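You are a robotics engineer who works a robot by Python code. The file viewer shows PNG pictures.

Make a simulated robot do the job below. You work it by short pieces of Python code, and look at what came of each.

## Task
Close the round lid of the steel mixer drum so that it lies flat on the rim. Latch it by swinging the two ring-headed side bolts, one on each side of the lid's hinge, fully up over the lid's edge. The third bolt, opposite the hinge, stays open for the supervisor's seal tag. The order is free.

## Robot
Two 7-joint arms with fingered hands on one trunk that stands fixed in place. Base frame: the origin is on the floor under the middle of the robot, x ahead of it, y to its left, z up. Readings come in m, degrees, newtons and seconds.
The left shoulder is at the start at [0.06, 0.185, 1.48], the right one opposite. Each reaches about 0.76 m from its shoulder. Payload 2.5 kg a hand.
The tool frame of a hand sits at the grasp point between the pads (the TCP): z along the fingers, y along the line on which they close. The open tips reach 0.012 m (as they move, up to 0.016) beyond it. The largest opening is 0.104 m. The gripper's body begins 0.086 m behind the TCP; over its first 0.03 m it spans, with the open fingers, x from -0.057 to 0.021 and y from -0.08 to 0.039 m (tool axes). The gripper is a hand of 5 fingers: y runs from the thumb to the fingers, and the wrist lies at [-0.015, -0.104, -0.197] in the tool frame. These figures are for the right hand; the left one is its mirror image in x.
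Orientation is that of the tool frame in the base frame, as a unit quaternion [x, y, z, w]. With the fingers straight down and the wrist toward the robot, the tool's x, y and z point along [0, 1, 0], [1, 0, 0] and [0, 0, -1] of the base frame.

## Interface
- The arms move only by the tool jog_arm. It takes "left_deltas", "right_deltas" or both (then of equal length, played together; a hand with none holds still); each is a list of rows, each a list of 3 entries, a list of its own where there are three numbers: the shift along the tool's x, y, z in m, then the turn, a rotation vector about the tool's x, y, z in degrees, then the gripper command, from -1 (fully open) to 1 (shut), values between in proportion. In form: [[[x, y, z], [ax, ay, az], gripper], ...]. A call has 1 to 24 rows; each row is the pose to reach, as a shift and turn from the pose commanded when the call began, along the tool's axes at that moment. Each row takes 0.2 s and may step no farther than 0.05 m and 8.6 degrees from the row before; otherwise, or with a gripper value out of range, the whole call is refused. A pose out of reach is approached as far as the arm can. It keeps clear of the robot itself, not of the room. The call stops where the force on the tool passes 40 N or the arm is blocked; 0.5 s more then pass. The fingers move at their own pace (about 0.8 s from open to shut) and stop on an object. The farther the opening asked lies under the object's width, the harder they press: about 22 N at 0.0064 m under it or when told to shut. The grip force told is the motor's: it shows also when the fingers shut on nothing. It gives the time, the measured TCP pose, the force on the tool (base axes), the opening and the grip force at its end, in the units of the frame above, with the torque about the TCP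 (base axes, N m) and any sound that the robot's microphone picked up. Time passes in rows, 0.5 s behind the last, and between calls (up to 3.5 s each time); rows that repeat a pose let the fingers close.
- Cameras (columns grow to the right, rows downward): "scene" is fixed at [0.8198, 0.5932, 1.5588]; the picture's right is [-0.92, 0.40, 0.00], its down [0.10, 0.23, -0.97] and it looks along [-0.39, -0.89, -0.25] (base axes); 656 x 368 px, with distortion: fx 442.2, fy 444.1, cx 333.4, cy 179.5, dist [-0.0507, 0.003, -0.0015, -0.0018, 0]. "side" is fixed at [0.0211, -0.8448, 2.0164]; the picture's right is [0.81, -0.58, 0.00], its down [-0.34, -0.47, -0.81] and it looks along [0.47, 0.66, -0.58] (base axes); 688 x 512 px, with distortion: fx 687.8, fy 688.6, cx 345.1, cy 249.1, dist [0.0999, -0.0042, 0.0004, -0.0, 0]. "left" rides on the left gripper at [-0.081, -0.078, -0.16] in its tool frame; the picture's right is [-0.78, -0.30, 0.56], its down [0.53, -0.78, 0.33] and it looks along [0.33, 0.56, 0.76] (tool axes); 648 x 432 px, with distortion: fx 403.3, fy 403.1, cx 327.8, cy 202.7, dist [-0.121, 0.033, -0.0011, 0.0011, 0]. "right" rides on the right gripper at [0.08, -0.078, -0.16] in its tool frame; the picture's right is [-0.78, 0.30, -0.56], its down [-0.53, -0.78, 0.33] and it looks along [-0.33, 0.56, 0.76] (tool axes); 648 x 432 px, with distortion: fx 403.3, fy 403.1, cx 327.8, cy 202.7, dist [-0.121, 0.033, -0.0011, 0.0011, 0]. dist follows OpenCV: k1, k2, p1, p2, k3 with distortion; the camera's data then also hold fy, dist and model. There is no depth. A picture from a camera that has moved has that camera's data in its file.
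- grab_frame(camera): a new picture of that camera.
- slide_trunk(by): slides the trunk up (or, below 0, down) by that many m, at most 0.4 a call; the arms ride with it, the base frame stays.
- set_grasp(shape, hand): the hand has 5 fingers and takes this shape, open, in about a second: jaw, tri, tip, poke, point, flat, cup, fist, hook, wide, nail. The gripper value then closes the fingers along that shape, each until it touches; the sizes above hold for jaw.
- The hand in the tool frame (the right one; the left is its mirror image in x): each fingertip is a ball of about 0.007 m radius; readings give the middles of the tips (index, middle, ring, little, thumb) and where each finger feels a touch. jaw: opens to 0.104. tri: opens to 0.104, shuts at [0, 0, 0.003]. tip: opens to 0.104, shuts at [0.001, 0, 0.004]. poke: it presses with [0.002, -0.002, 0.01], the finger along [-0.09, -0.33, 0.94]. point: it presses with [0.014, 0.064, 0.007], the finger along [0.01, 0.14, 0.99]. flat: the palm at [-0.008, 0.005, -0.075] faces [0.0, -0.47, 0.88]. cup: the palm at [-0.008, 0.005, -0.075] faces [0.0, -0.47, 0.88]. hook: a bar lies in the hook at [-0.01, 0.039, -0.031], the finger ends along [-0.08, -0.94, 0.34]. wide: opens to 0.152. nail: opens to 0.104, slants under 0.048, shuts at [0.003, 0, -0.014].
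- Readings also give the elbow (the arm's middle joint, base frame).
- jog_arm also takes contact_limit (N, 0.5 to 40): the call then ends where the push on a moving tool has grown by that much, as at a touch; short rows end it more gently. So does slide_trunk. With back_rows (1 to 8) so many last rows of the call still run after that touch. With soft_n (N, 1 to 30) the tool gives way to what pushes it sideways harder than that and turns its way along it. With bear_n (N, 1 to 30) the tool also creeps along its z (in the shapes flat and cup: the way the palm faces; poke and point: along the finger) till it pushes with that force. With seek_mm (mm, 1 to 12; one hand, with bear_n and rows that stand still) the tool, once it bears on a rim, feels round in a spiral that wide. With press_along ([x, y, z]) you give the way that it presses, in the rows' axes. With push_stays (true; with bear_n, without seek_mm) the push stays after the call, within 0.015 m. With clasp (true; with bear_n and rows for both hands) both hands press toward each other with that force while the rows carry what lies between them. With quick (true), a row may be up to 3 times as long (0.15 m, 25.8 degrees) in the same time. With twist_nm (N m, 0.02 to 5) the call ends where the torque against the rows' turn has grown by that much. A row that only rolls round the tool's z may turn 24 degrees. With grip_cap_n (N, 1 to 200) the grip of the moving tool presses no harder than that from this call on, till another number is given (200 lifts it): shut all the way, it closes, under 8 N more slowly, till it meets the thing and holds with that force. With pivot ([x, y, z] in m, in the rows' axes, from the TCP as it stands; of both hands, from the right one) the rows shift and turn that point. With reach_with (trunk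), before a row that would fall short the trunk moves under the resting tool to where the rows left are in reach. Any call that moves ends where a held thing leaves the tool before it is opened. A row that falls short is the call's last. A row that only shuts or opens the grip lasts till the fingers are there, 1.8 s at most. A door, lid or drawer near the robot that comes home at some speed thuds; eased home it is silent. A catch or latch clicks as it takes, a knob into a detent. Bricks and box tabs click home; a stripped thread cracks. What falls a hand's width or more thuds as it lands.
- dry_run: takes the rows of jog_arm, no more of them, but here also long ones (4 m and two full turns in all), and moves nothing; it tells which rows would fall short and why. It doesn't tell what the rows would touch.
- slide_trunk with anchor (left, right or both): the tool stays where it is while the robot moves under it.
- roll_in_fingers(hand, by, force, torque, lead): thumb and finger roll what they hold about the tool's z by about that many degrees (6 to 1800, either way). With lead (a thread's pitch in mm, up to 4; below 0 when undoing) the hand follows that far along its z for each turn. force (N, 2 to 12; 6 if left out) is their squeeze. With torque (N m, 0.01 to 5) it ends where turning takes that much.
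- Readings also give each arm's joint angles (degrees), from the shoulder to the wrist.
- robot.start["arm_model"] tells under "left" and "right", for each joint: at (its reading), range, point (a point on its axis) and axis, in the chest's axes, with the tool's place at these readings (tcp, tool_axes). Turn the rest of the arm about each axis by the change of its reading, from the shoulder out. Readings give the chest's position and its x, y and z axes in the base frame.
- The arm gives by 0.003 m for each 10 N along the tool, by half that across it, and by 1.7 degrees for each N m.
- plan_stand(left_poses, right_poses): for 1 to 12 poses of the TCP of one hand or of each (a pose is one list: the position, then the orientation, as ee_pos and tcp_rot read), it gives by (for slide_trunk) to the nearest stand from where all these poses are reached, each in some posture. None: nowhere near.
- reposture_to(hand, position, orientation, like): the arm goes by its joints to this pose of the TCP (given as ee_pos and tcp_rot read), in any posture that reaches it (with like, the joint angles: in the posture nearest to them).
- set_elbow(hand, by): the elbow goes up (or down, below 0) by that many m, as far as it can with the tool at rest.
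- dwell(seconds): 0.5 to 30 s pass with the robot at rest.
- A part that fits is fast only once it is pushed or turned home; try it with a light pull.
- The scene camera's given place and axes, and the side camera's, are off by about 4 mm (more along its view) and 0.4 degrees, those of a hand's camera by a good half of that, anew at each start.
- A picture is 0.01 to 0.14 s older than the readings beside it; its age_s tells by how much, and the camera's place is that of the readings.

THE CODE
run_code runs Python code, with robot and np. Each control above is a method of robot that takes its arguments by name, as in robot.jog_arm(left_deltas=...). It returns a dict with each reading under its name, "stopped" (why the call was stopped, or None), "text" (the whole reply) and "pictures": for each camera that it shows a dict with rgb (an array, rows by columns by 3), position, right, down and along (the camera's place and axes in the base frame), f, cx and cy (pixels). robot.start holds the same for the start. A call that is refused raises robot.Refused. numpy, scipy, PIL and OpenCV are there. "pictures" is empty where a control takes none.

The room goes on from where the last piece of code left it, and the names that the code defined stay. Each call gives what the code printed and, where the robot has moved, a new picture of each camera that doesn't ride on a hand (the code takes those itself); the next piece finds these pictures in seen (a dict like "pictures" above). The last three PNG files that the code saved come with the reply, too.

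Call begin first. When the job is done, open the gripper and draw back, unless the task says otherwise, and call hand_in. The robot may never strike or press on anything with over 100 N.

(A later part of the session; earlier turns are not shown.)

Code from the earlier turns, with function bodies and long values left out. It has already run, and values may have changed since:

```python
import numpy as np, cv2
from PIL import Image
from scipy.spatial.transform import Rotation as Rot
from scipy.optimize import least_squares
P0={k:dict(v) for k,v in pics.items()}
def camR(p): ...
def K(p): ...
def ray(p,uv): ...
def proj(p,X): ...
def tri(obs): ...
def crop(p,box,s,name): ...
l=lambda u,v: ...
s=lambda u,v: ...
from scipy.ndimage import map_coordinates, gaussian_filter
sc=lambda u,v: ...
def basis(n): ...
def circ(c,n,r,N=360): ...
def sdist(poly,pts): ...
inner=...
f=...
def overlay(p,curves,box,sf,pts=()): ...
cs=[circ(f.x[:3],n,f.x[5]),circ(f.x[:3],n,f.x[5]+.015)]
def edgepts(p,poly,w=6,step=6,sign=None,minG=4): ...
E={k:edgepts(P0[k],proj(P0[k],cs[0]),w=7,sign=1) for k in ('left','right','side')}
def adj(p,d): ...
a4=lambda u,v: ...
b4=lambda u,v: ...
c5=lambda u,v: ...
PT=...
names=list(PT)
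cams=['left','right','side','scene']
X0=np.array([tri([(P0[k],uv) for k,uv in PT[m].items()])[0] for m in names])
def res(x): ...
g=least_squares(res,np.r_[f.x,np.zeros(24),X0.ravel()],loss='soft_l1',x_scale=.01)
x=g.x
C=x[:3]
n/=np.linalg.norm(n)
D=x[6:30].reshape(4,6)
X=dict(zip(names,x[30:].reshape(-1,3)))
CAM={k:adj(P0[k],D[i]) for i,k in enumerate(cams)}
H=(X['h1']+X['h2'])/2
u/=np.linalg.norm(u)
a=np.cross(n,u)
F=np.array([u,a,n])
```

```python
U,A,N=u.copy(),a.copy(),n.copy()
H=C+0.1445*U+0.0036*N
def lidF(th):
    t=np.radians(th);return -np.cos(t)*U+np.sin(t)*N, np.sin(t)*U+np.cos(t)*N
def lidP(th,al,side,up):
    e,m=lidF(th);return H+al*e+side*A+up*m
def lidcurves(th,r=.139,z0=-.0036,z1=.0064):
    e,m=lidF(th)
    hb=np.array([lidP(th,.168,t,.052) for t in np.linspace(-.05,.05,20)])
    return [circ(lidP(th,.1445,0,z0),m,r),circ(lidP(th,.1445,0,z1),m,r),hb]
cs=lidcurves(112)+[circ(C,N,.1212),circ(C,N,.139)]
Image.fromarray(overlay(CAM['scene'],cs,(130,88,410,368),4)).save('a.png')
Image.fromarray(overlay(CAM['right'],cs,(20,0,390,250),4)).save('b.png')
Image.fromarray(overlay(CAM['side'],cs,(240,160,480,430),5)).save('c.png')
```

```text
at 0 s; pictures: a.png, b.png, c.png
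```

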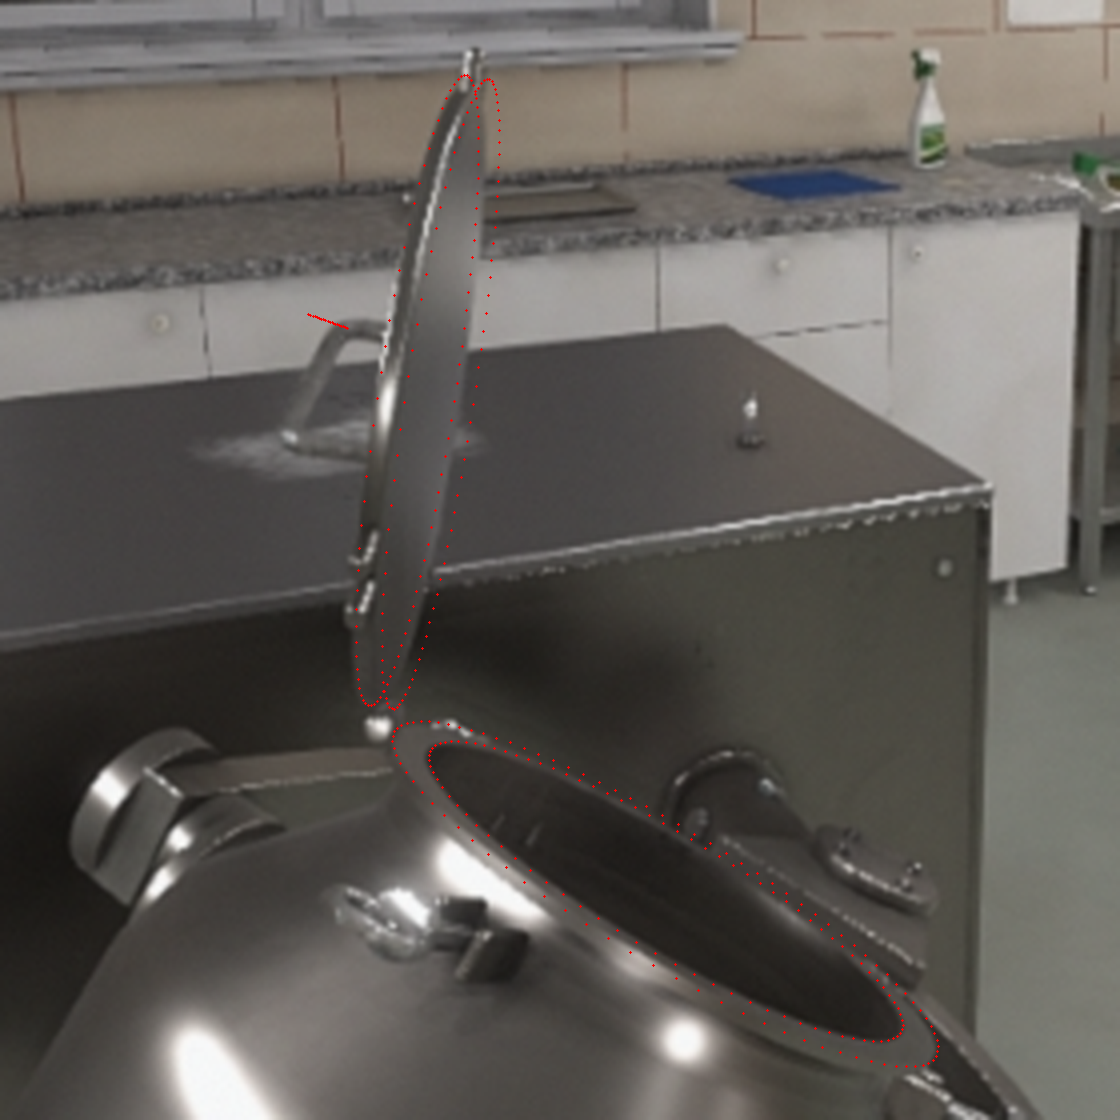

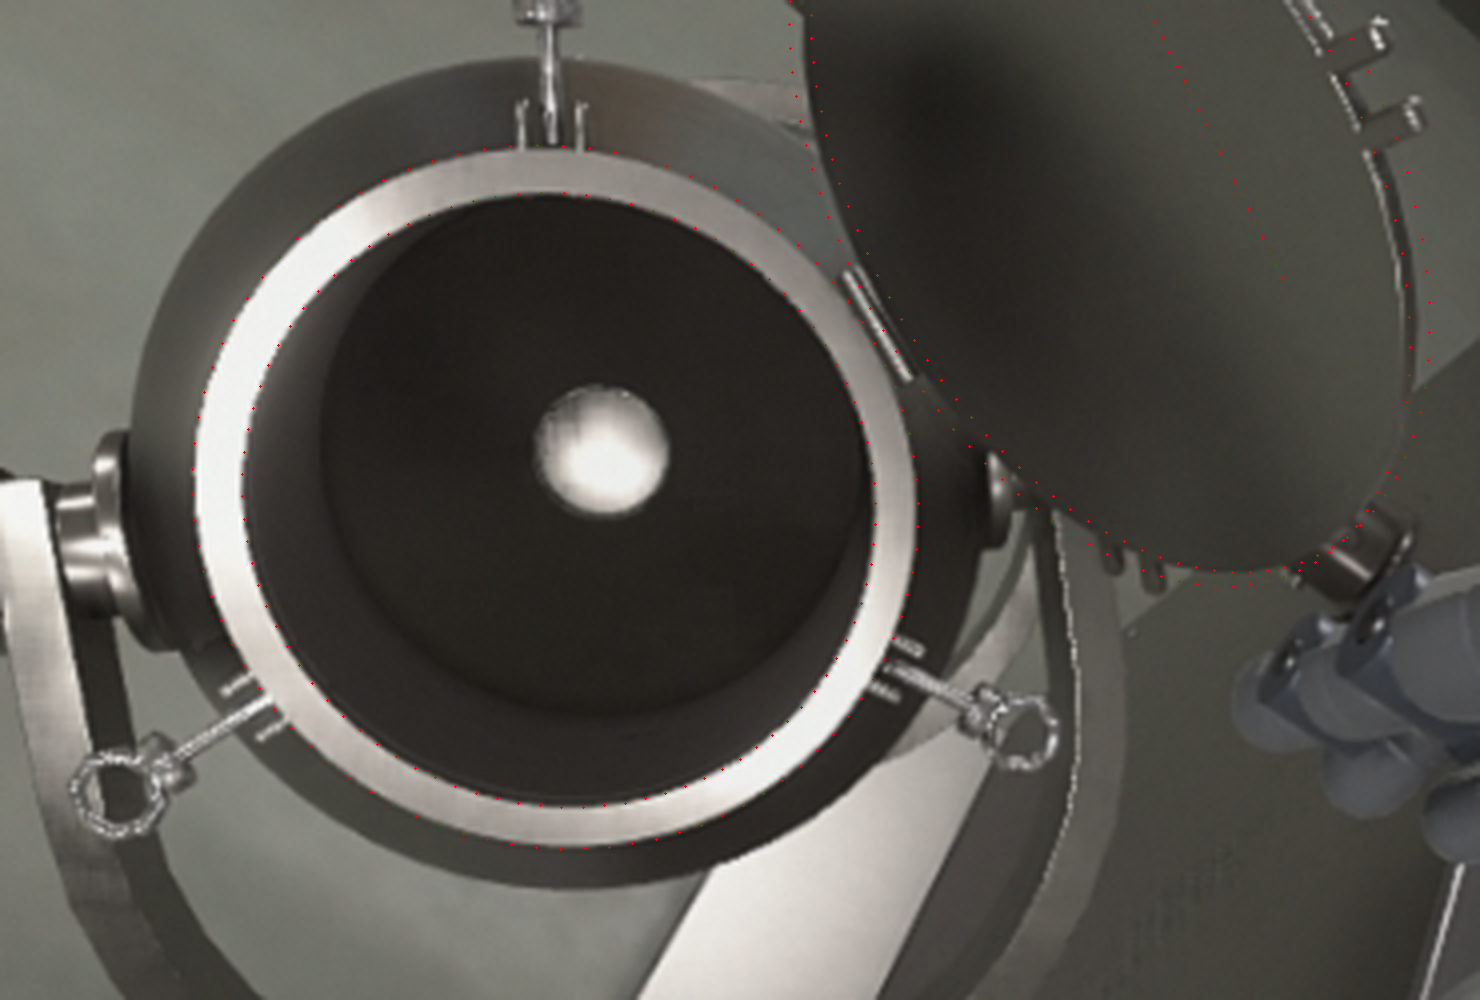

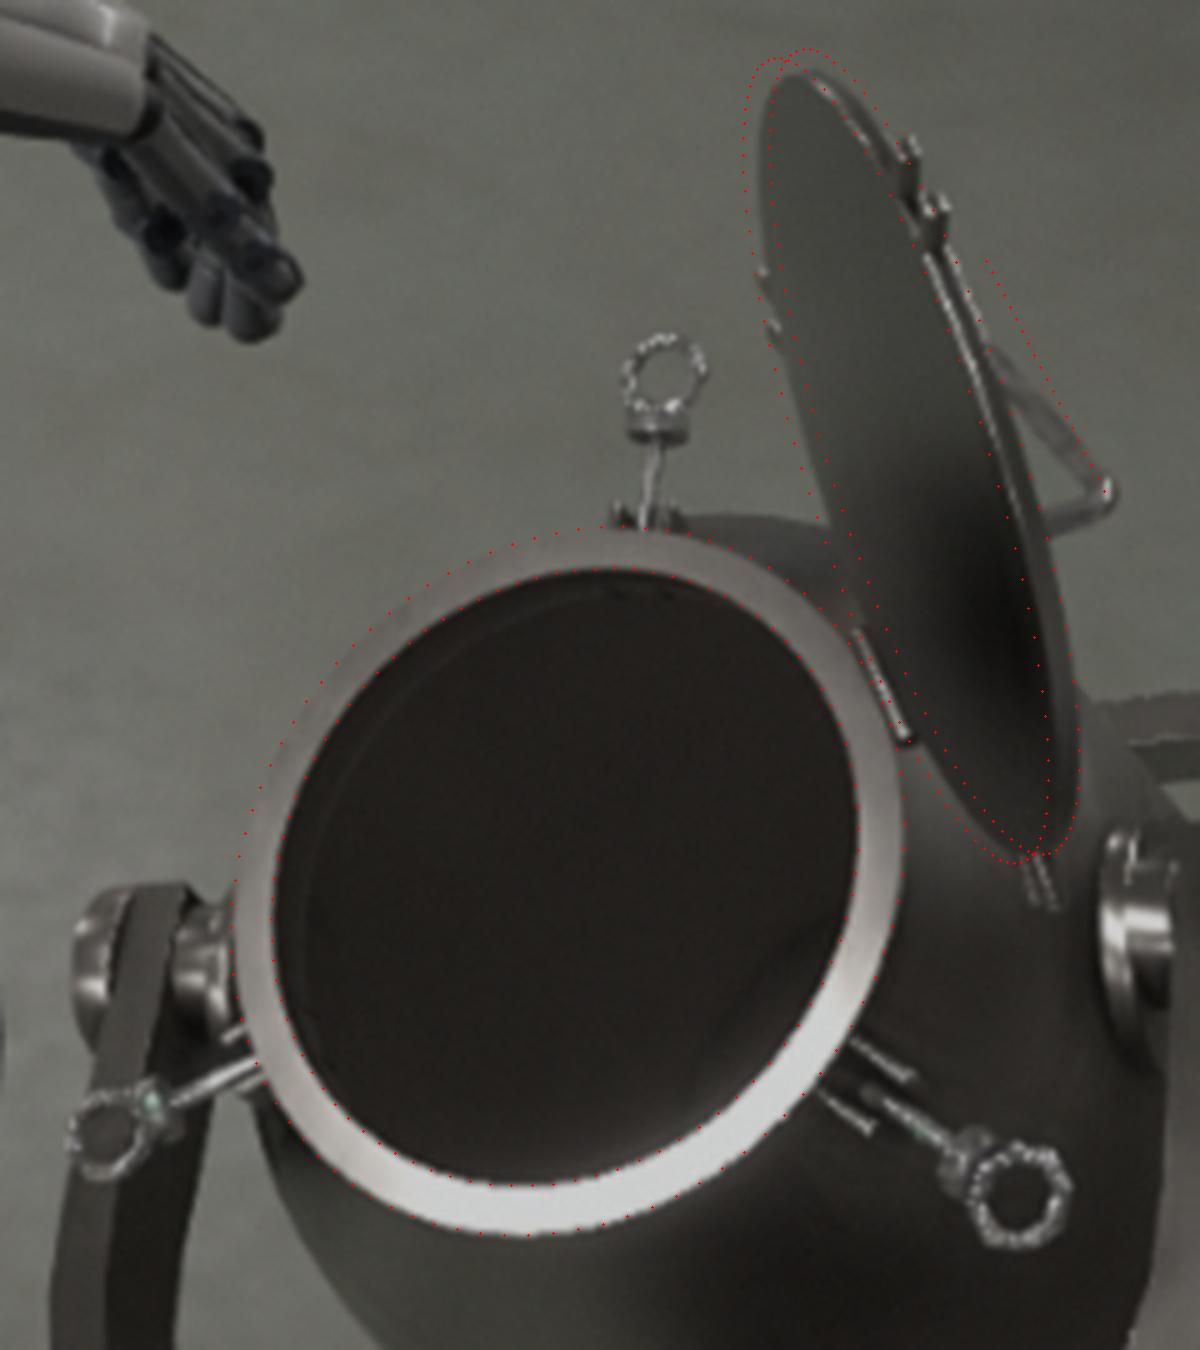

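```python
np.set_printoptions(precision=4,suppress=True,linewidth=150)
ST=dict(robot.start)
def upd(r):
    for k,v in r.items():
        if k not in('pictures',): ST[k]=v
    return r
def pose(h): return np.array(ST[h+'_ee_pos'],float),Rot.from_quat(ST[h+'_tcp_rot'])
def mkR(z,y):
    z=np.array(z,float);z/=np.linalg.norm(z);y=np.array(y,float);y=y-z*(y@z);y/=np.linalg.norm(y)
    return Rot.from_matrix(np.array([np.cross(y,z),y,z]).T)
def rel(p0,R0,p,R,g): return [R0.inv().apply(p-p0).tolist(),np.degrees((R0.inv()*R).as_rotvec()).tolist(),float(g)]
def interp(p0,R0,p1,R1,ds=.03,da=7):
    rv=(R0.inv()*R1).as_rotvec();k=int(max(1,np.ceil(np.linalg.norm(p1-p0)/ds),np.ceil(np.degrees(np.linalg.norm(rv))/da)))
    return [(p0+(p1-p0)*i/k,R0*Rot.from_rotvec(rv*i/k)) for i in range(1,k+1)]
def brief(h):
    print(h,'t',ST['time'],'p',np.array(ST[h+'_ee_pos']),'F',ST[h+'_wrist_force'],'T',ST[h+'_wrist_torque'],'gap',ST[h+'_finger_gap'],ST[h+'_finger_force'],'q',ST[h+'_joint angles'],'el',ST[h+'_elbow'],'stop',ST['stopped'])
    for ln in ST['text'].split('\n'):
        if any(w in ln.lower() for w in('touch','sound','heard','short','click','thud')): print('   >',ln)
def follow(h,path,g,**kw):
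    for i in range(0,len(path),24):
        p0,R0=pose(h)
        r=upd(robot.jog_arm(**{h+'_deltas':[rel(p0,R0,p,R,g) for p,R in path[i:i+24]]},**kw))
        if r['stopped']: break
    brief(h);return r
def goto(h,p,R,g,ds=.03,da=7,**kw):
    p0,R0=pose(h);return follow(h,interp(p0,R0,np.array(p,float),R,ds,da),g,**kw)
def dry(h,path,g=-1):
    p0,R0=pose(h);r=robot.dry_run(**{h+'_deltas':[rel(p0,R0,p,R,g) for p,R in path]});print(r['text']);return r
def edgePose(th,psi=-30,r=.118,up=.0005,tilt=0,yaw=None):
    e,m=lidF(th);s_=np.radians(psi);d=np.cos(s_)*e+np.sin(s_)*A
    y_=np.radians(psi if yaw is None else yaw);dz=np.cos(y_)*e+np.sin(y_)*A
    R=mkR(-dz,m)*Rot.from_rotvec([np.radians(tilt),0,0])
    return lidP(th,.1445,0,up)+r*d,R
def wrist(h,p,R): return p+R.apply([-.015 if h=='right' else .015,-.104,-.197])
for psi in(-20,-40,-60):
  print(psi)
  for th in (113,90,70,50,30):
    p,R=edgePose(th,psi);w=wrist('right',p,R);print(th,p,w,np.linalg.norm(w-[.06,-.185,1.48]).round(3))
  dry('right',[edgePose(113,psi,.19)]+[edgePose(t,psi) for t in range(113,25,-8)])
```

```text
-20
113 [ 0.6372 -0.2294  1.4357] [ 0.4745 -0.3097  1.5657] 0.441
90 [ 0.5494 -0.1909  1.4015] [ 0.3421 -0.2375  1.4702] 0.287
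70 [ 0.4918 -0.1545  1.3447] [ 0.2695 -0.1752  1.3477] 0.248
50 [ 0.459  -0.1201  1.2699] [ 0.2457 -0.1214  1.2039] 0.339
30 [ 0.455  -0.0917  1.1859] [ 0.2736 -0.0824  1.0561] 0.486
right hand would fall short: row 5, 6, 7, 8, 9, 10, 11, 12 (row 5: joint 5 at its end (1 is at the shoulder); short by 0.004 m and 1.0 degrees; another posture of the arm reaches the last pose; with reach_with the robot looks for a place from which the rows are in reach)
right fingertips at the last pose, as now bent (base frame): [[0.452, -0.106, 1.256], [0.454, -0.123, 1.253], [0.451, -0.139, 1.247], [0.433, -0.154, 1.24], [0.46, -0.079, 1.143]]
-40
113 [ 0.632  -0.257   1.4059] [ 0.4623 -0.3802  1.4827] 0.447
90 [ 0.5512 -0.2216  1.3745] [ 0.3503 -0.3169  1.3952] 0.33
70 [ 0.4982 -0.1882  1.3223] [ 0.291  -0.263   1.2859] 0.312
50 [ 0.468  -0.1565  1.2534] [ 0.2748 -0.2171  1.1595] 0.387
30 [ 0.4644 -0.1304  1.1762] [ 0.3036 -0.1847  1.0311] 0.511
every row is in reach
right fingertips at the last pose, as now bent (base frame): [[0.459, -0.144, 1.246], [0.467, -0.159, 1.243], [0.47, -0.176, 1.238], [0.458, -0.195, 1.229], [0.469, -0.116, 1.132]]
-60
113 [ 0.632  -0.2739  1.3685] [ 0.4642 -0.4206  1.3809] 0.478
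90 [ 0.562  -0.2432  1.3413] [ 0.3822 -0.3705  1.3051] 0.411
70 [ 0.516  -0.2142  1.2961] [ 0.3425 -0.3291  1.2153] 0.413
50 [ 0.4899 -0.1867  1.2365] [ 0.3374 -0.2949  1.1144] 0.472
30 [ 0.4867 -0.1641  1.1696] [ 0.3675 -0.2721  1.0147] 0.564
right hand would fall short: row 1, 3, 4, 5, 6, 7, 8, 9, 10, 11, 12 (row 1: joint 7 at its end (1 is at the shoulder); short by 0.004 m and 1.0 degrees; the last pose is in reach with the trunk moved by -0.1 m; with reach_with the robot looks for a place from which the rows are in reach)
right fingertips at the last pose, as now bent (base frame): [[0.479, -0.177, 1.237], [0.491, -0.189, 1.236], [0.5, -0.204, 1.232], [0.497, -0.226, 1.223], [0.491, -0.149, 1.124]]
at 0 s; pictures: scene, side
```

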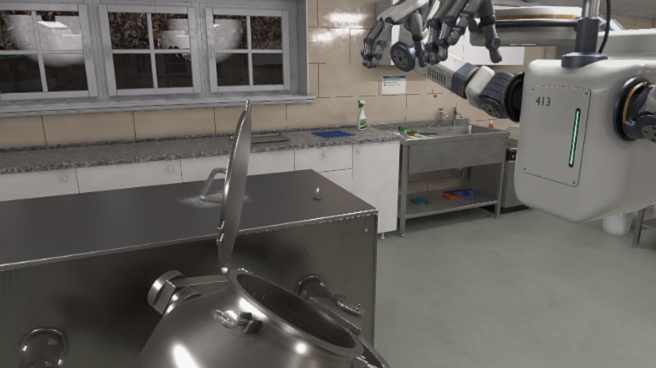

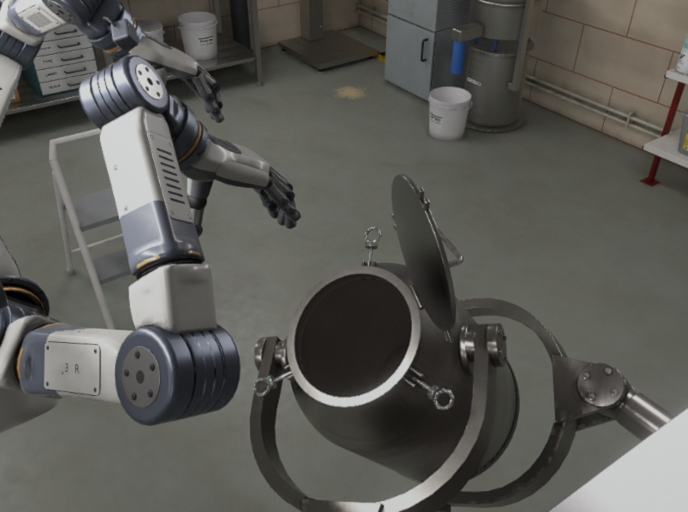

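```python
p,R=edgePose(113,-40,.19)
goto('right',p,R,-0.4,ds=.025,da=5)
def snap(cam):
    r=robot.grab_frame(camera=cam);return r['pictures'][cam]
def save(p,name,sf=2): Image.fromarray(p['rgb']).resize((p['rgb'].shape[1]*sf,p['rgb'].shape[0]*sf),Image.LANCZOS).save(name)
def handadj(h,p):
    # carry the mount correction found at the start along with the camera
    i=cams.index(h);M0=camR(P0[h]);M=camR(p)
    return adj(p,np.r_[M.T@M0@D[i,:3],D[i,3:]])
def fix(k,p): return handadj(k,p) if k in('left','right') else adj(p,D[cams.index(k)])
pr=fix('right',snap('right'))
def lidcurves(th): 
    e,m=lidF(th);return [circ(lidP(th,.1445,0,z),m,.136) for z in(-.0036,.0044)]
Image.fromarray(overlay(pr,lidcurves(113)+[circ(C,N,.1212)],(0,0,648,432),2,pts=[X['ringR'],X['tab1'],X['tab2']])).save('a.png')
print(ST['text'])
```

```text
right t 3.1 p [ 0.6066 -0.3101  1.4441] F [0.6, -0.2, 0.5] T [-0.02, 0.0, 0.03] gap 0.0755 0.2 q [87.1, 68.2, -76.5, 71.5, -57.1, 37.1, -157.4] el [0.1795, -0.4276, 1.4791] stop None
time: 3.1
left_ee_pos: [0.3802, 0.0612, 1.5618]
left_tcp_rot: [0.708, 0.707, 0.0, 0.0]
left_wrist_force: [-0.1, 0.5, 0.3]
left_wrist_torque: [0.04, -0.03, -0.05]
left_finger_gap: 0.1035
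left_finger_force: 0.0
left_shape: jaw
left_fingertips: [[-0.0049, 0.058, 0.0024], [0.011, 0.0592, 0.0042], [0.0279, 0.0603, 0.0003], [0.0428, 0.0576, -0.0192], [-0.0005, -0.0589, 0.0018]]
left_joint angles: [133.8, 31.6, -79.1, 101.0, 98.7, -103.0, 71.0]
left_elbow: [0.2308, 0.3093, 1.6528]
right_ee_pos: [0.6066, -0.3101, 1.4441]
right_tcp_rot: [0.695, 0.533, 0.429, -0.221]
right_wrist_force: [0.6, -0.2, 0.5]
right_wrist_torque: [-0.02, 0.0, 0.03]
right_finger_gap: 0.0755
right_finger_force: 0.2
right_shape: jaw
right_fingertips: [[0.0066, 0.0428, 0.0044], [-0.0112, 0.0443, 0.0044], [-0.0272, 0.0442, -0.0001], [-0.0425, 0.0437, -0.0127], [0.0001, -0.0435, 0.0033]]
right_joint angles: [87.1, 68.2, -76.5, 71.5, -57.1, 37.1, -157.4]
right_elbow: [0.1795, -0.4276, 1.4791]
right joints allow a turn about the tool's z of: [80.0, -10.0]
trunk travel left (down, up): [-0.875, 0.065]
chest position: [0.0004, -0.0007, 1.4795]
chest axes: [[1.0, 0.0, -0.0002], [0.0, 1.0, 0.0], [0.0002, 0.0, 1.0]]
at 3 s; pictures: scene, side, a.png
```

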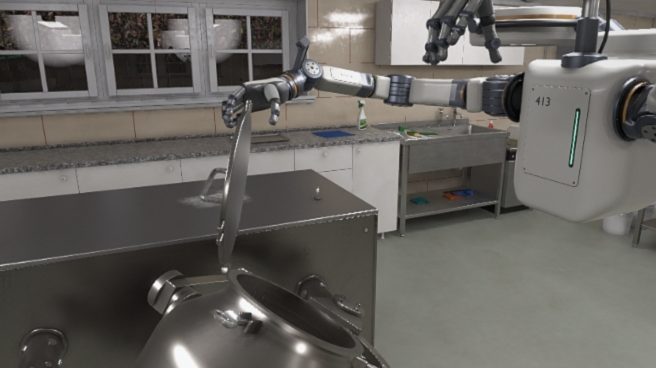

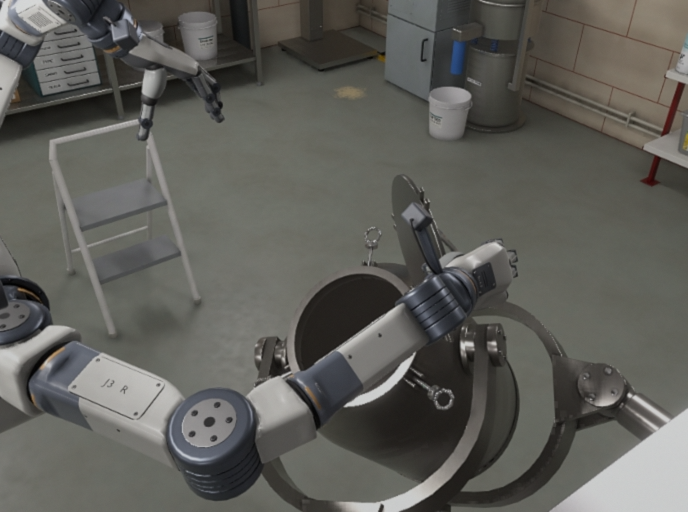

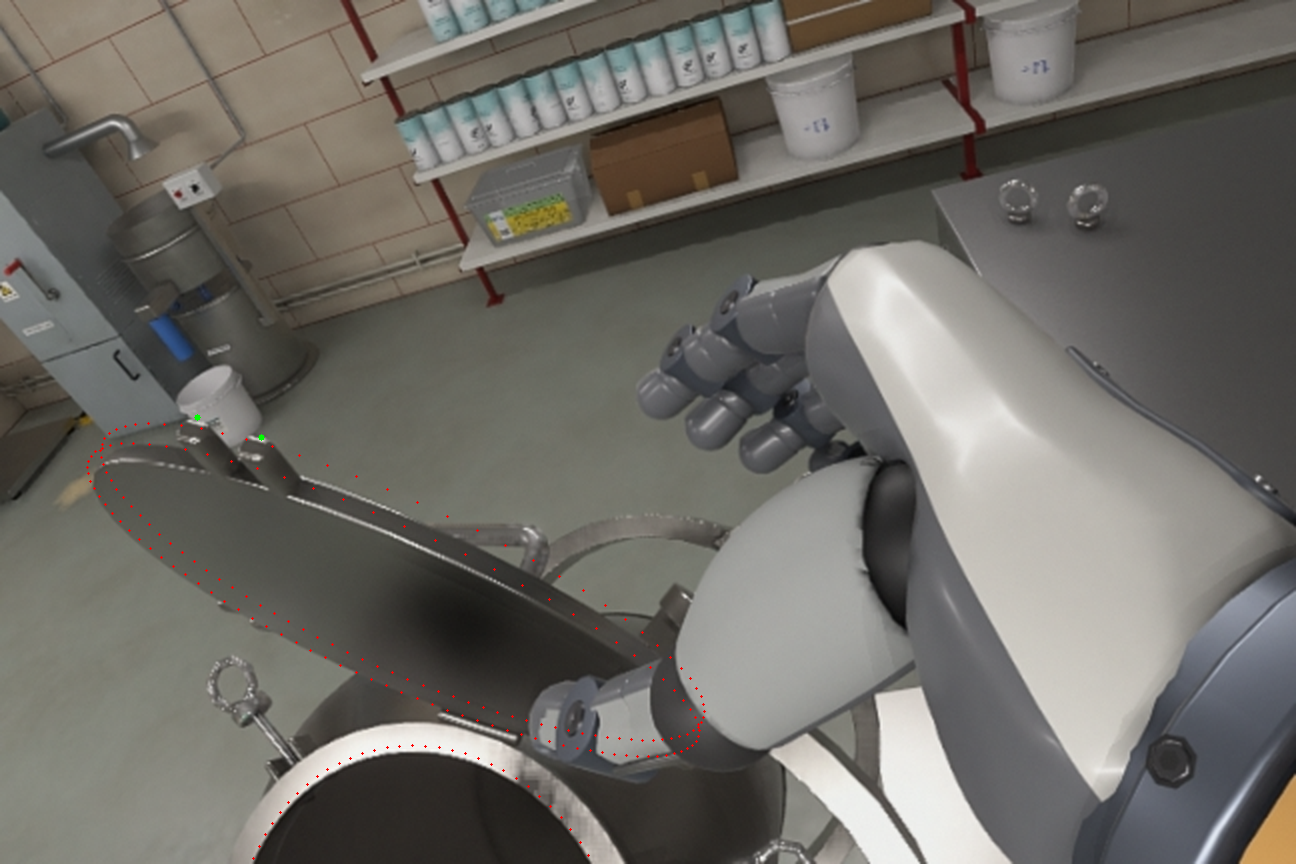

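```python
p,R=edgePose(113,-40,.112)
goto('right',p,R,-0.4,ds=.01,contact_limit=5)
if not ST['stopped']:
    follow('right',[(p,R)]*5,0.62,grip_cap_n=8)
pr=fix('right',snap('right'))
Image.fromarray(overlay(pr,lidcurves(113)+[circ(C,N,.1212)],(0,0,648,432),2,pts=[X['ringR'],X['tab1'],X['tab2']])).save('a.png')
print(ST['right_fingertips'])
```

```text
right t 6.5 p [ 0.6329 -0.2526  1.4028] F [0.1, -0.3, 1.0] T [0.0, -0.02, 0.0] gap 0.0755 0.1 q [84.5, 61.9, -81.7, 75.0, -65.7, 25.3, -147.5] el [0.2027, -0.4153, 1.4675] stop None
right t 7.9 p [ 0.6347 -0.2531  1.4031] F [-0.9, 0.5, -0.4] T [-0.02, -0.02, 0.04] gap 0.0199 0.1 q [83.9, 61.3, -80.6, 73.7, -64.2, 26.3, -149.8] el [0.209, -0.4139, 1.4668] stop None
   > right_touch: [-, -, -, -, [0.0002, -0.009, 0.0018]]
[[0.0056, 0.0142, 0.0035], [-0.0107, 0.0155, 0.0039], [-0.0271, 0.0184, -0.0003], [-0.0433, 0.0193, -0.0123], [0.0002, -0.0165, 0.0019]]
at 8 s; pictures: scene, side, a.png
```

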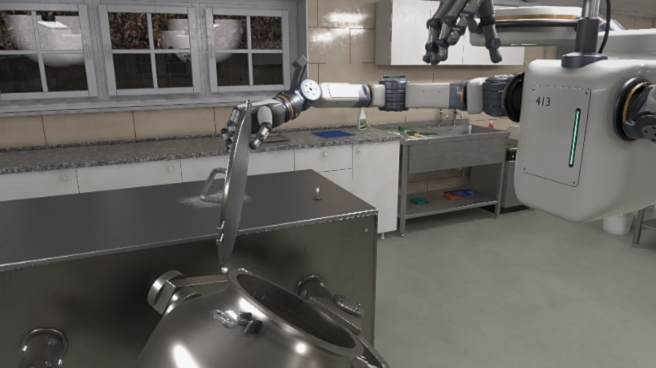

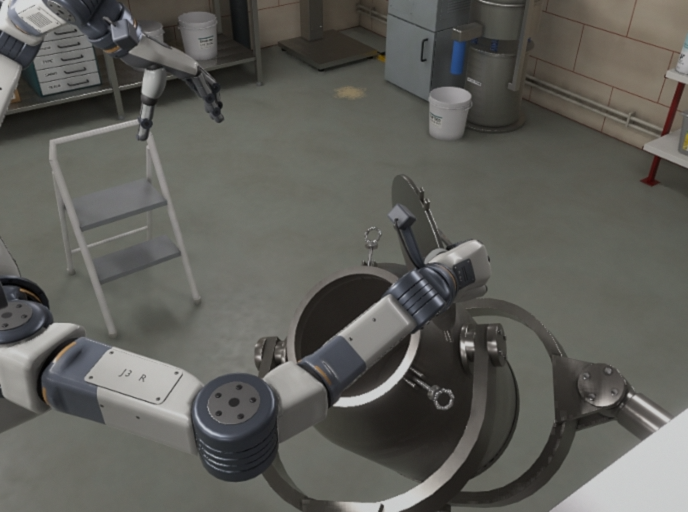

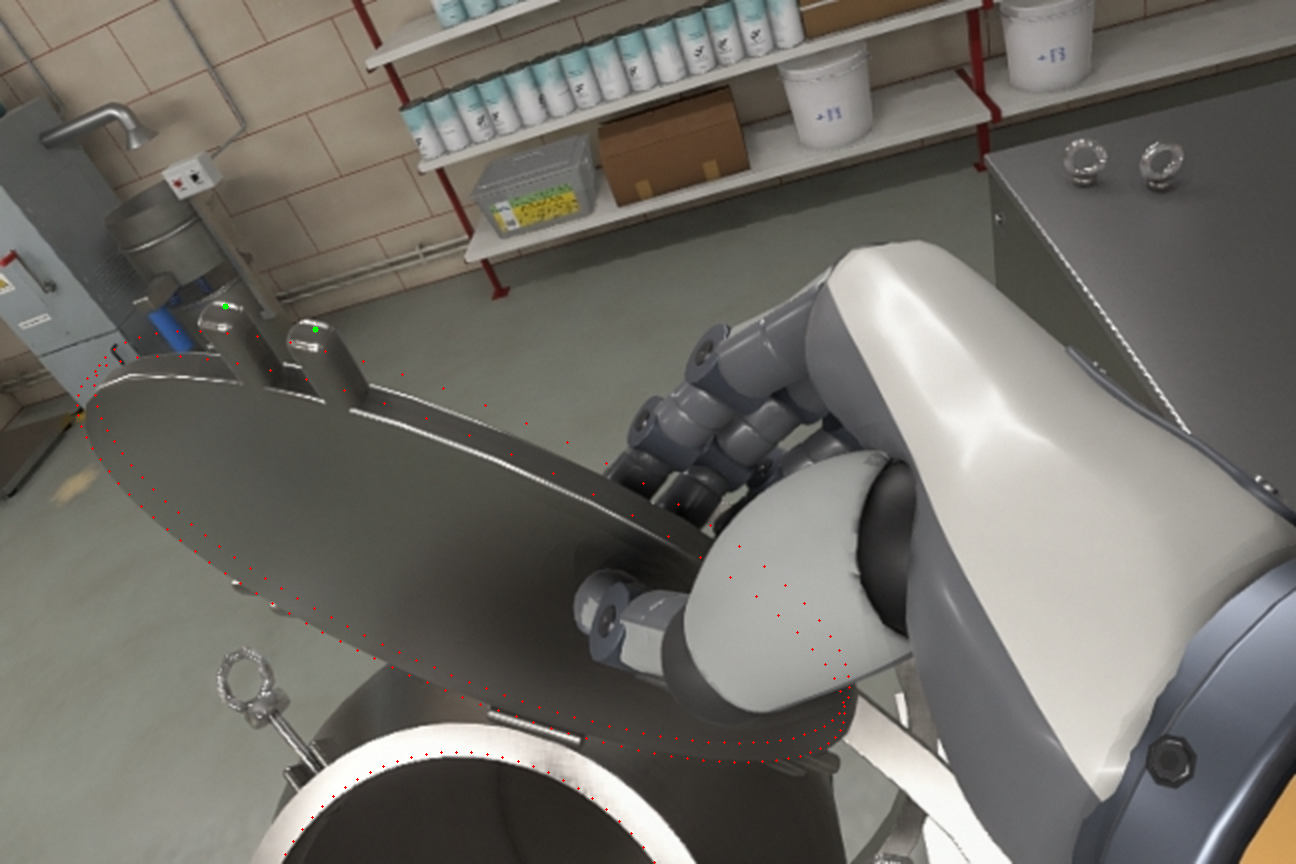

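```python
def swing(t0,t1,g=0.62,st=1.5,**kw):
    k=int(np.ceil(abs(t1-t0)/st))
    r=follow('right',[edgePose(t,-40,.112,up=-.001) for t in np.linspace(t0,t1,k+1)[1:]],g,**kw)
    e,m=lidF(t1);f_=np.array(ST['right_wrist_force']);print('F e,m,a',f_@e,f_@m,f_@A);return r
swing(113,104,contact_limit=20)
if not ST['stopped']: swing(104,92,contact_limit=20)
pr=fix('right',snap('right'))
Image.fromarray(overlay(pr,lidcurves(92)+[circ(C,N,.1212)],(0,0,648,432),2)).save('a.png')
```

```text
right t 9.9 p [ 0.6008 -0.2401  1.3938] F [1.7, -1.8, 0.2] T [0.0, -0.01, 0.0] gap 0.0199 0.1 q [87.2, 70.7, -93.5, 93.2, -104.1, 6.6, -110.6] el [0.168, -0.4345, 1.4755] stop None
   > right_touch: [[0.006, 0.01, 0.0041], [-0.0113, 0.0094, 0.0043], -, -, -]
F e,m,a -0.15345088882275848 2.2229793397895397 -1.0976409611473001
right t 12.3 p [ 0.5585 -0.2202  1.3761] F [-1.7, 0.7, -0.1] T [-0.02, 0.02, 0.02] gap 0.0188 0.2 q [23.6, 65.9, -27.2, 110.0, -165.1, 16.0, -77.2] el [0.1245, -0.4288, 1.3815] stop None
   > right_touch: [-, -, -, -, [0.0002, -0.0154, 0.0039]]
F e,m,a 0.7970576184567216 -1.6551026442288996 0.12383210378009146
at 12 s; pictures: scene, side, a.png
```

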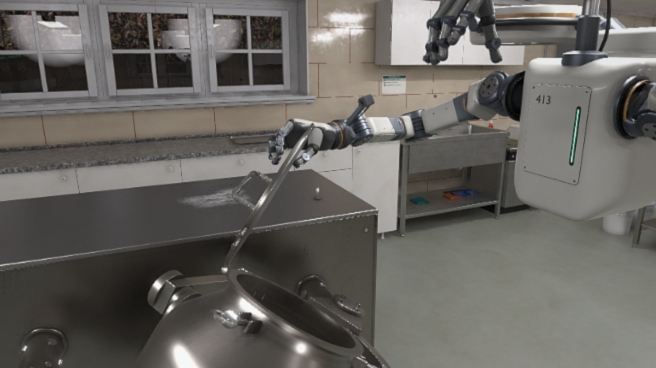

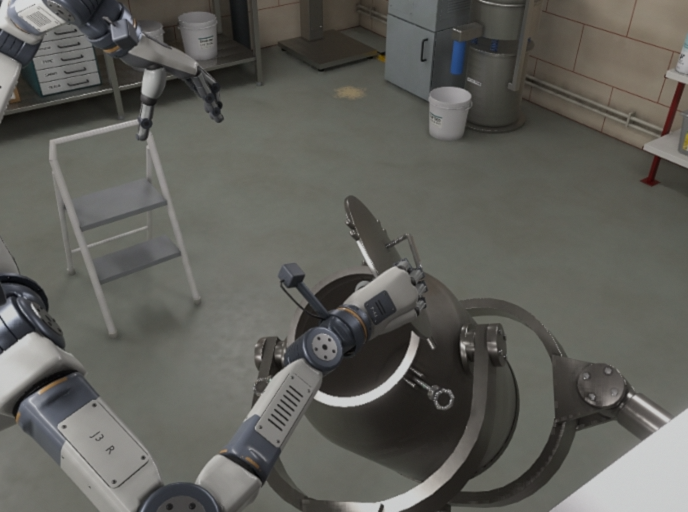

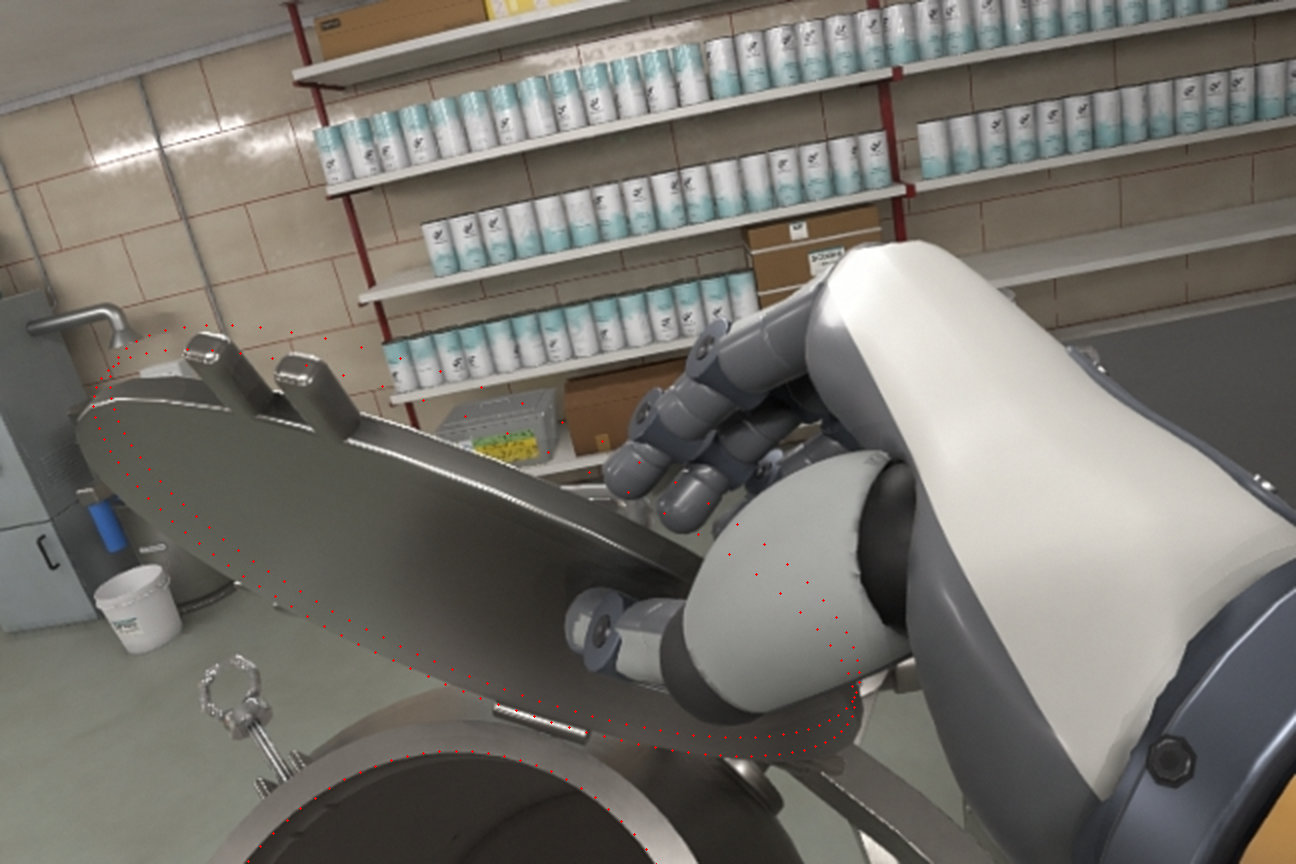

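```python
p,R=pose('right')
follow('right',[(p,R)]*5,1,grip_cap_n=14)
print(ST['right_fingertips'])
dry('right',[edgePose(t,-40,.112) for t in range(88,25,-6)],1)
ps=fix('scene',snap('scene'));pd=fix('side',snap('side'))
crop(ps,(190,100,350,290),6,'a.png');crop(pd,(320,180,460,360),6,'b.png')
```

```text
right t 14.6 p [ 0.5569 -0.2177  1.3738] F [-6.5, 1.6, 0.4] T [-0.04, 0.01, 0.07] gap 0.0051 14.0 q [23.2, 65.8, -27.2, 110.1, -165.1, 15.9, -77.4] el [0.1216, -0.4308, 1.3791] stop None
   > right_touch: [[0.0048, -0.0048, 0.0025], [-0.0116, -0.0027, 0.0018], [-0.0281, -0.0033, 0.0006], -, [-0.0002, -0.0116, 0.0027]]
[[0.0046, 0.001, 0.0021], [-0.011, 0.0034, 0.0021], [-0.0276, 0.003, 0.0004], [-0.044, 0.0043, -0.0119], [-0.0003, -0.0165, 0.0027]]
every row is in reach
right fingertips at the last pose, as now bent (base frame): [[0.473, -0.124, 1.174], [0.479, -0.139, 1.173], [0.484, -0.155, 1.169], [0.479, -0.173, 1.165], [0.479, -0.124, 1.156]]
at 15 s; pictures: scene, side, a.png, b.png
```

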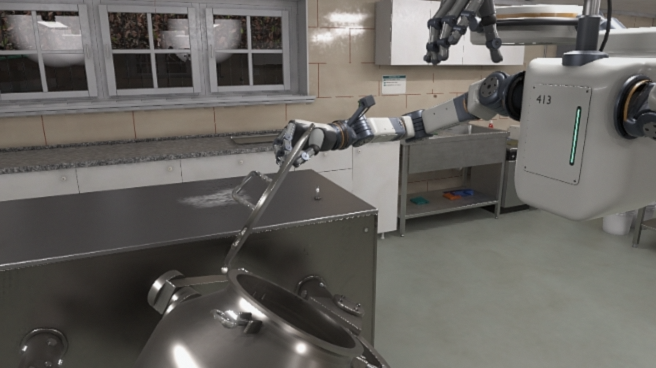

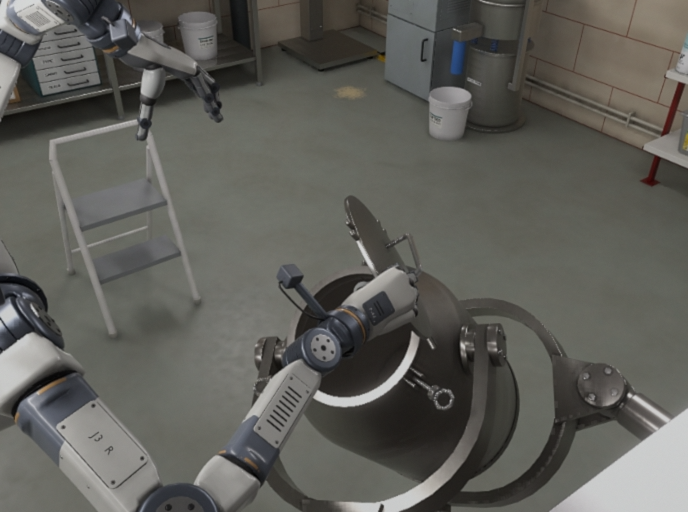

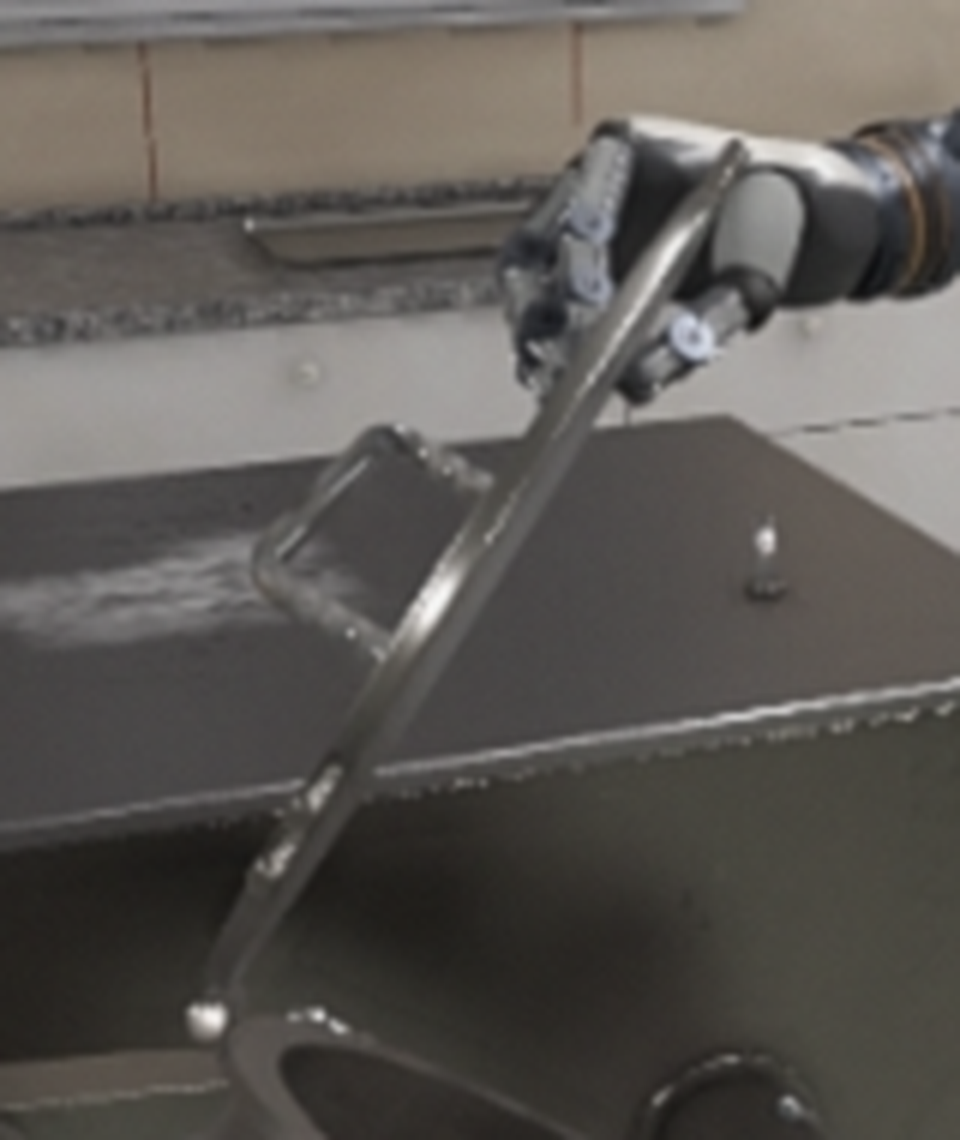

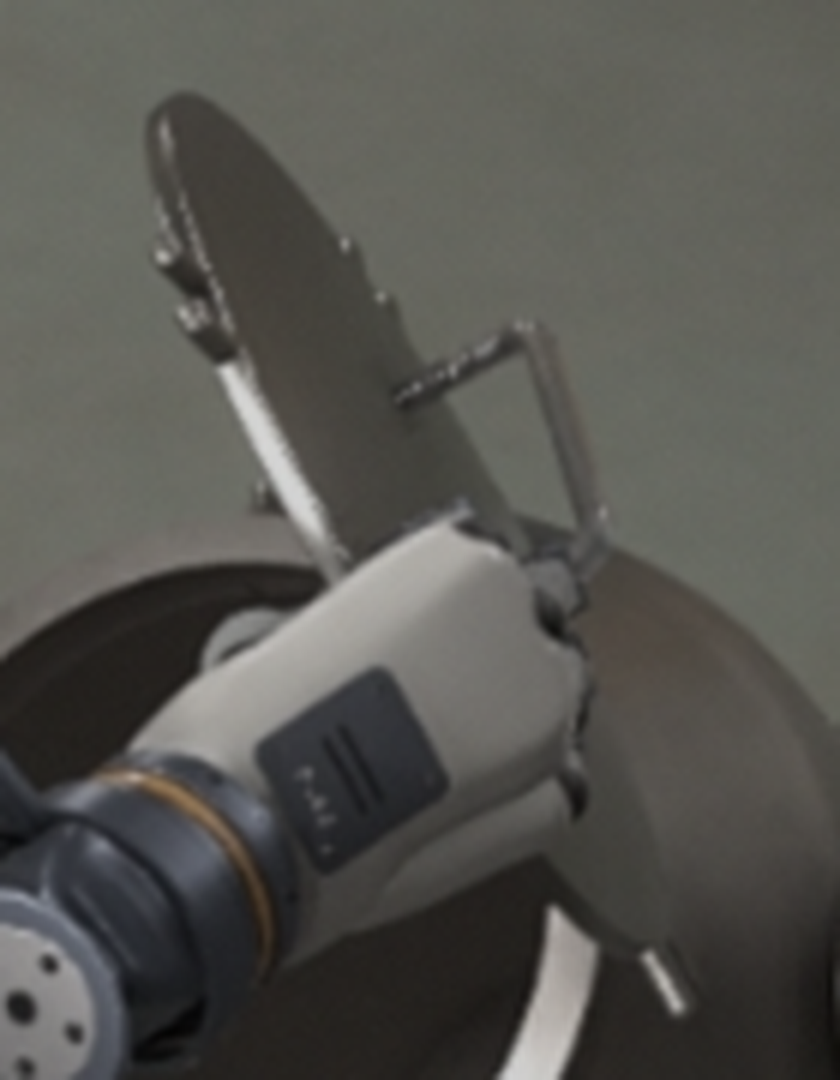

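```python
def cp(box,sf): return lambda u,v:(box[0]+(u+.5)/sf-.5,box[1]+(v+.5)/sf-.5)
fa=cp((190,100),6);fb=cp((320,180),6)
def inlid(Y,th):
    e,m=lidF(th);return np.array([e,A,m])@(Y-H)
for nm,(qa,qb) in dict(hr=((385,436),(598,535)),hl=((263,567),(532,332)),tab=((737,150),(178,290))).items():
    Y,e_=tri([(ps,fa(*qa)),(pd,fb(*qb))]);print(nm,Y,inlid(Y,90),e_)
swing(91,78,g=1,contact_limit=20)
if not ST['stopped']: swing(78,65,g=1,contact_limit=20)
```

```text
hr [ 0.634  -0.212   1.3517] [ 0.1675 -0.0501  0.0481] [array([0.2, 0.1]), array([ 0.2, -0.1])]
hl [ 0.6915 -0.1185  1.3419] [0.1187 0.0486 0.0492] [array([0.4, 0.2]), array([ 0.4, -0.2])]
tab [ 0.5323 -0.1618  1.4424] [ 0.2961 -0.0067 -0.0034] [array([0.5, 0.2]), array([ 0.6, -0.2])]
right t 17.0 p [ 0.5204 -0.1981  1.3442] F [-3.4, 3.6, -0.4] T [-0.03, -0.03, 0.02] gap 0.0035 14.1 q [-2.7, 36.3, -1.1, 117.0, -165.0, 11.8, -115.6] el [0.0691, -0.3434, 1.2655] stop None
   > right_touch: [[0.0058, -0.0032, 0.0029], [-0.0096, -0.0035, 0.0027], [-0.0266, -0.0018, 0.0016], -, [0.0013, -0.0107, 0.0029]]
F e,m,a 2.224821495490355 -3.86146430707971 2.1952819222946003
right t 19.6 p [ 0.4931 -0.1751  1.3029] F [-7.4, 4.6, -0.1] T [-0.02, 0.02, 0.03] gap 0.0044 14.1 q [-11.5, 21.9, -1.9, 112.5, -159.8, -9.7, -142.6] el [0.0289, -0.2848, 1.2327] stop None
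   > right_touch: [[0.0067, -0.004, 0.0023], [-0.0113, -0.0028, 0.0013], [-0.0267, -0.003, 0.0008], -, [0.0008, -0.012, 0.0026]]
F e,m,a 6.68899304246202 -5.19306373615152 2.0541326904956034
at 20 s; pictures: scene, side
```

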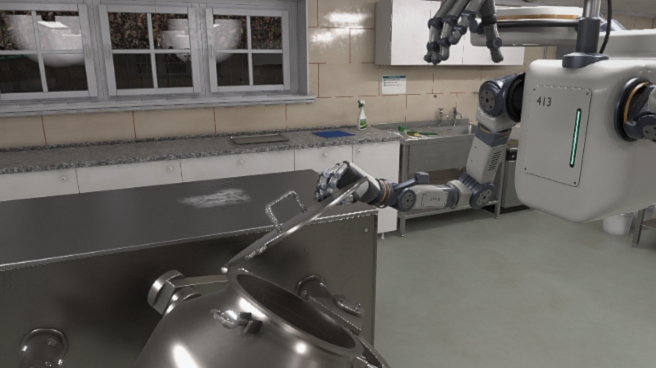

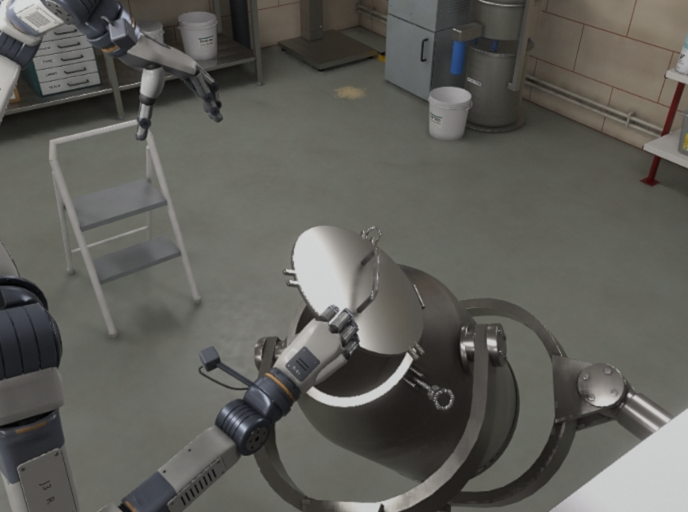

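```python
def swing2(t0,t1,dr=0,g=1,st=1.5,**kw):
    # rigid turn of the present pose about the hinge
    p0,R0=pose('right');k=int(np.ceil(abs(t1-t0)/st));path=[]
    for i,t in enumerate(np.linspace(0,t1-t0,k+1)[1:]):
        Q=Rot.from_rotvec(A*np.radians(t));path.append((H+Q.apply(p0-H)+dr*(i+1)/k*lidF(t0+t)[0],Q*R0))
    r=follow('right',path,g,**kw);e,m=lidF(t1);f_=np.array(ST['right_wrist_force']);print('F e,m,a',f_@e,f_@m,f_@A)
print('check dir',Rot.from_rotvec(A*np.radians(10)).apply(lidF(50)[0]),lidF(60)[0])
p,R=pose('right');print(inlid(p,65))
swing(65,46,g=1,contact_limit=20)
def hPose(th,back=0,tilt=30,along=-.008,dz=0):
    e,m=lidF(th);b=-.443*e+.897*A;y0=-(.897*e+.443*A);t=np.radians(tilt)
    z=-m*np.cos(t)+y0*np.sin(t);y=y0*np.cos(t)+m*np.sin(t)
    return lidP(th,.1435,0,.051)+along*b+(dz-back)*z,mkR(z,y)
for tl in (20,30,40):
    print(tl,[np.linalg.norm(wrist('left',*hPose(t,0,tl))-[.06,.185,1.48]).round(3) for t in(44,20,0)])
    dry('left',[hPose(44,.08,tl)]+[hPose(t,0,tl,dz=.006) for t in (44,36,28,20,12,6,0)]+[hPose(0,.08,tl)])
```

```text
check dir [-0.8851  0.1329  0.4461] [-0.8851  0.1329  0.4461]
[ 0.2295 -0.0711 -0.0021]
right t 23.2 p [ 0.4696 -0.1462  1.2336] F [-7.0, 7.0, -0.8] T [-0.04, 0.02, -0.01] gap 0.0045 13.9 q [-7.6, 18.6, -16.7, 85.9, -157.9, -51.3, -160.4] el [0.0437, -0.2661, 1.2235] stop None
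   > right_touch: [[0.0054, -0.0041, 0.0022], [-0.0111, -0.0043, 0.0017], [-0.027, -0.0034, 0.0005], -, [0.0004, -0.0119, 0.003]]
F e,m,a 8.011024716534447 -4.151150210977831 4.151076356437315
20 [np.float64(0.486), np.float64(0.416), np.float64(0.435)]
every row is in reach
left fingertips at the last pose, as now bent (base frame): [[0.525, -0.12, 1.253], [0.537, -0.11, 1.261], [0.544, -0.099, 1.273], [0.538, -0.083, 1.291], [0.49, -0.029, 1.188]]
30 [np.float64(0.457), np.float64(0.409), np.float64(0.451)]
every row is in reach
left fingertips at the last pose, as now bent (base frame): [[0.514, -0.107, 1.251], [0.525, -0.098, 1.259], [0.532, -0.086, 1.27], [0.526, -0.068, 1.286], [0.495, -0.021, 1.174]]
40 [np.float64(0.434), np.float64(0.413), np.float64(0.475)]
every row is in reach
left fingertips at the last pose, as now bent (base frame): [[0.505, -0.095, 1.246], [0.516, -0.085, 1.254], [0.522, -0.073, 1.265], [0.516, -0.053, 1.278], [0.501, -0.016, 1.159]]
at 23 s; pictures: scene, side
```

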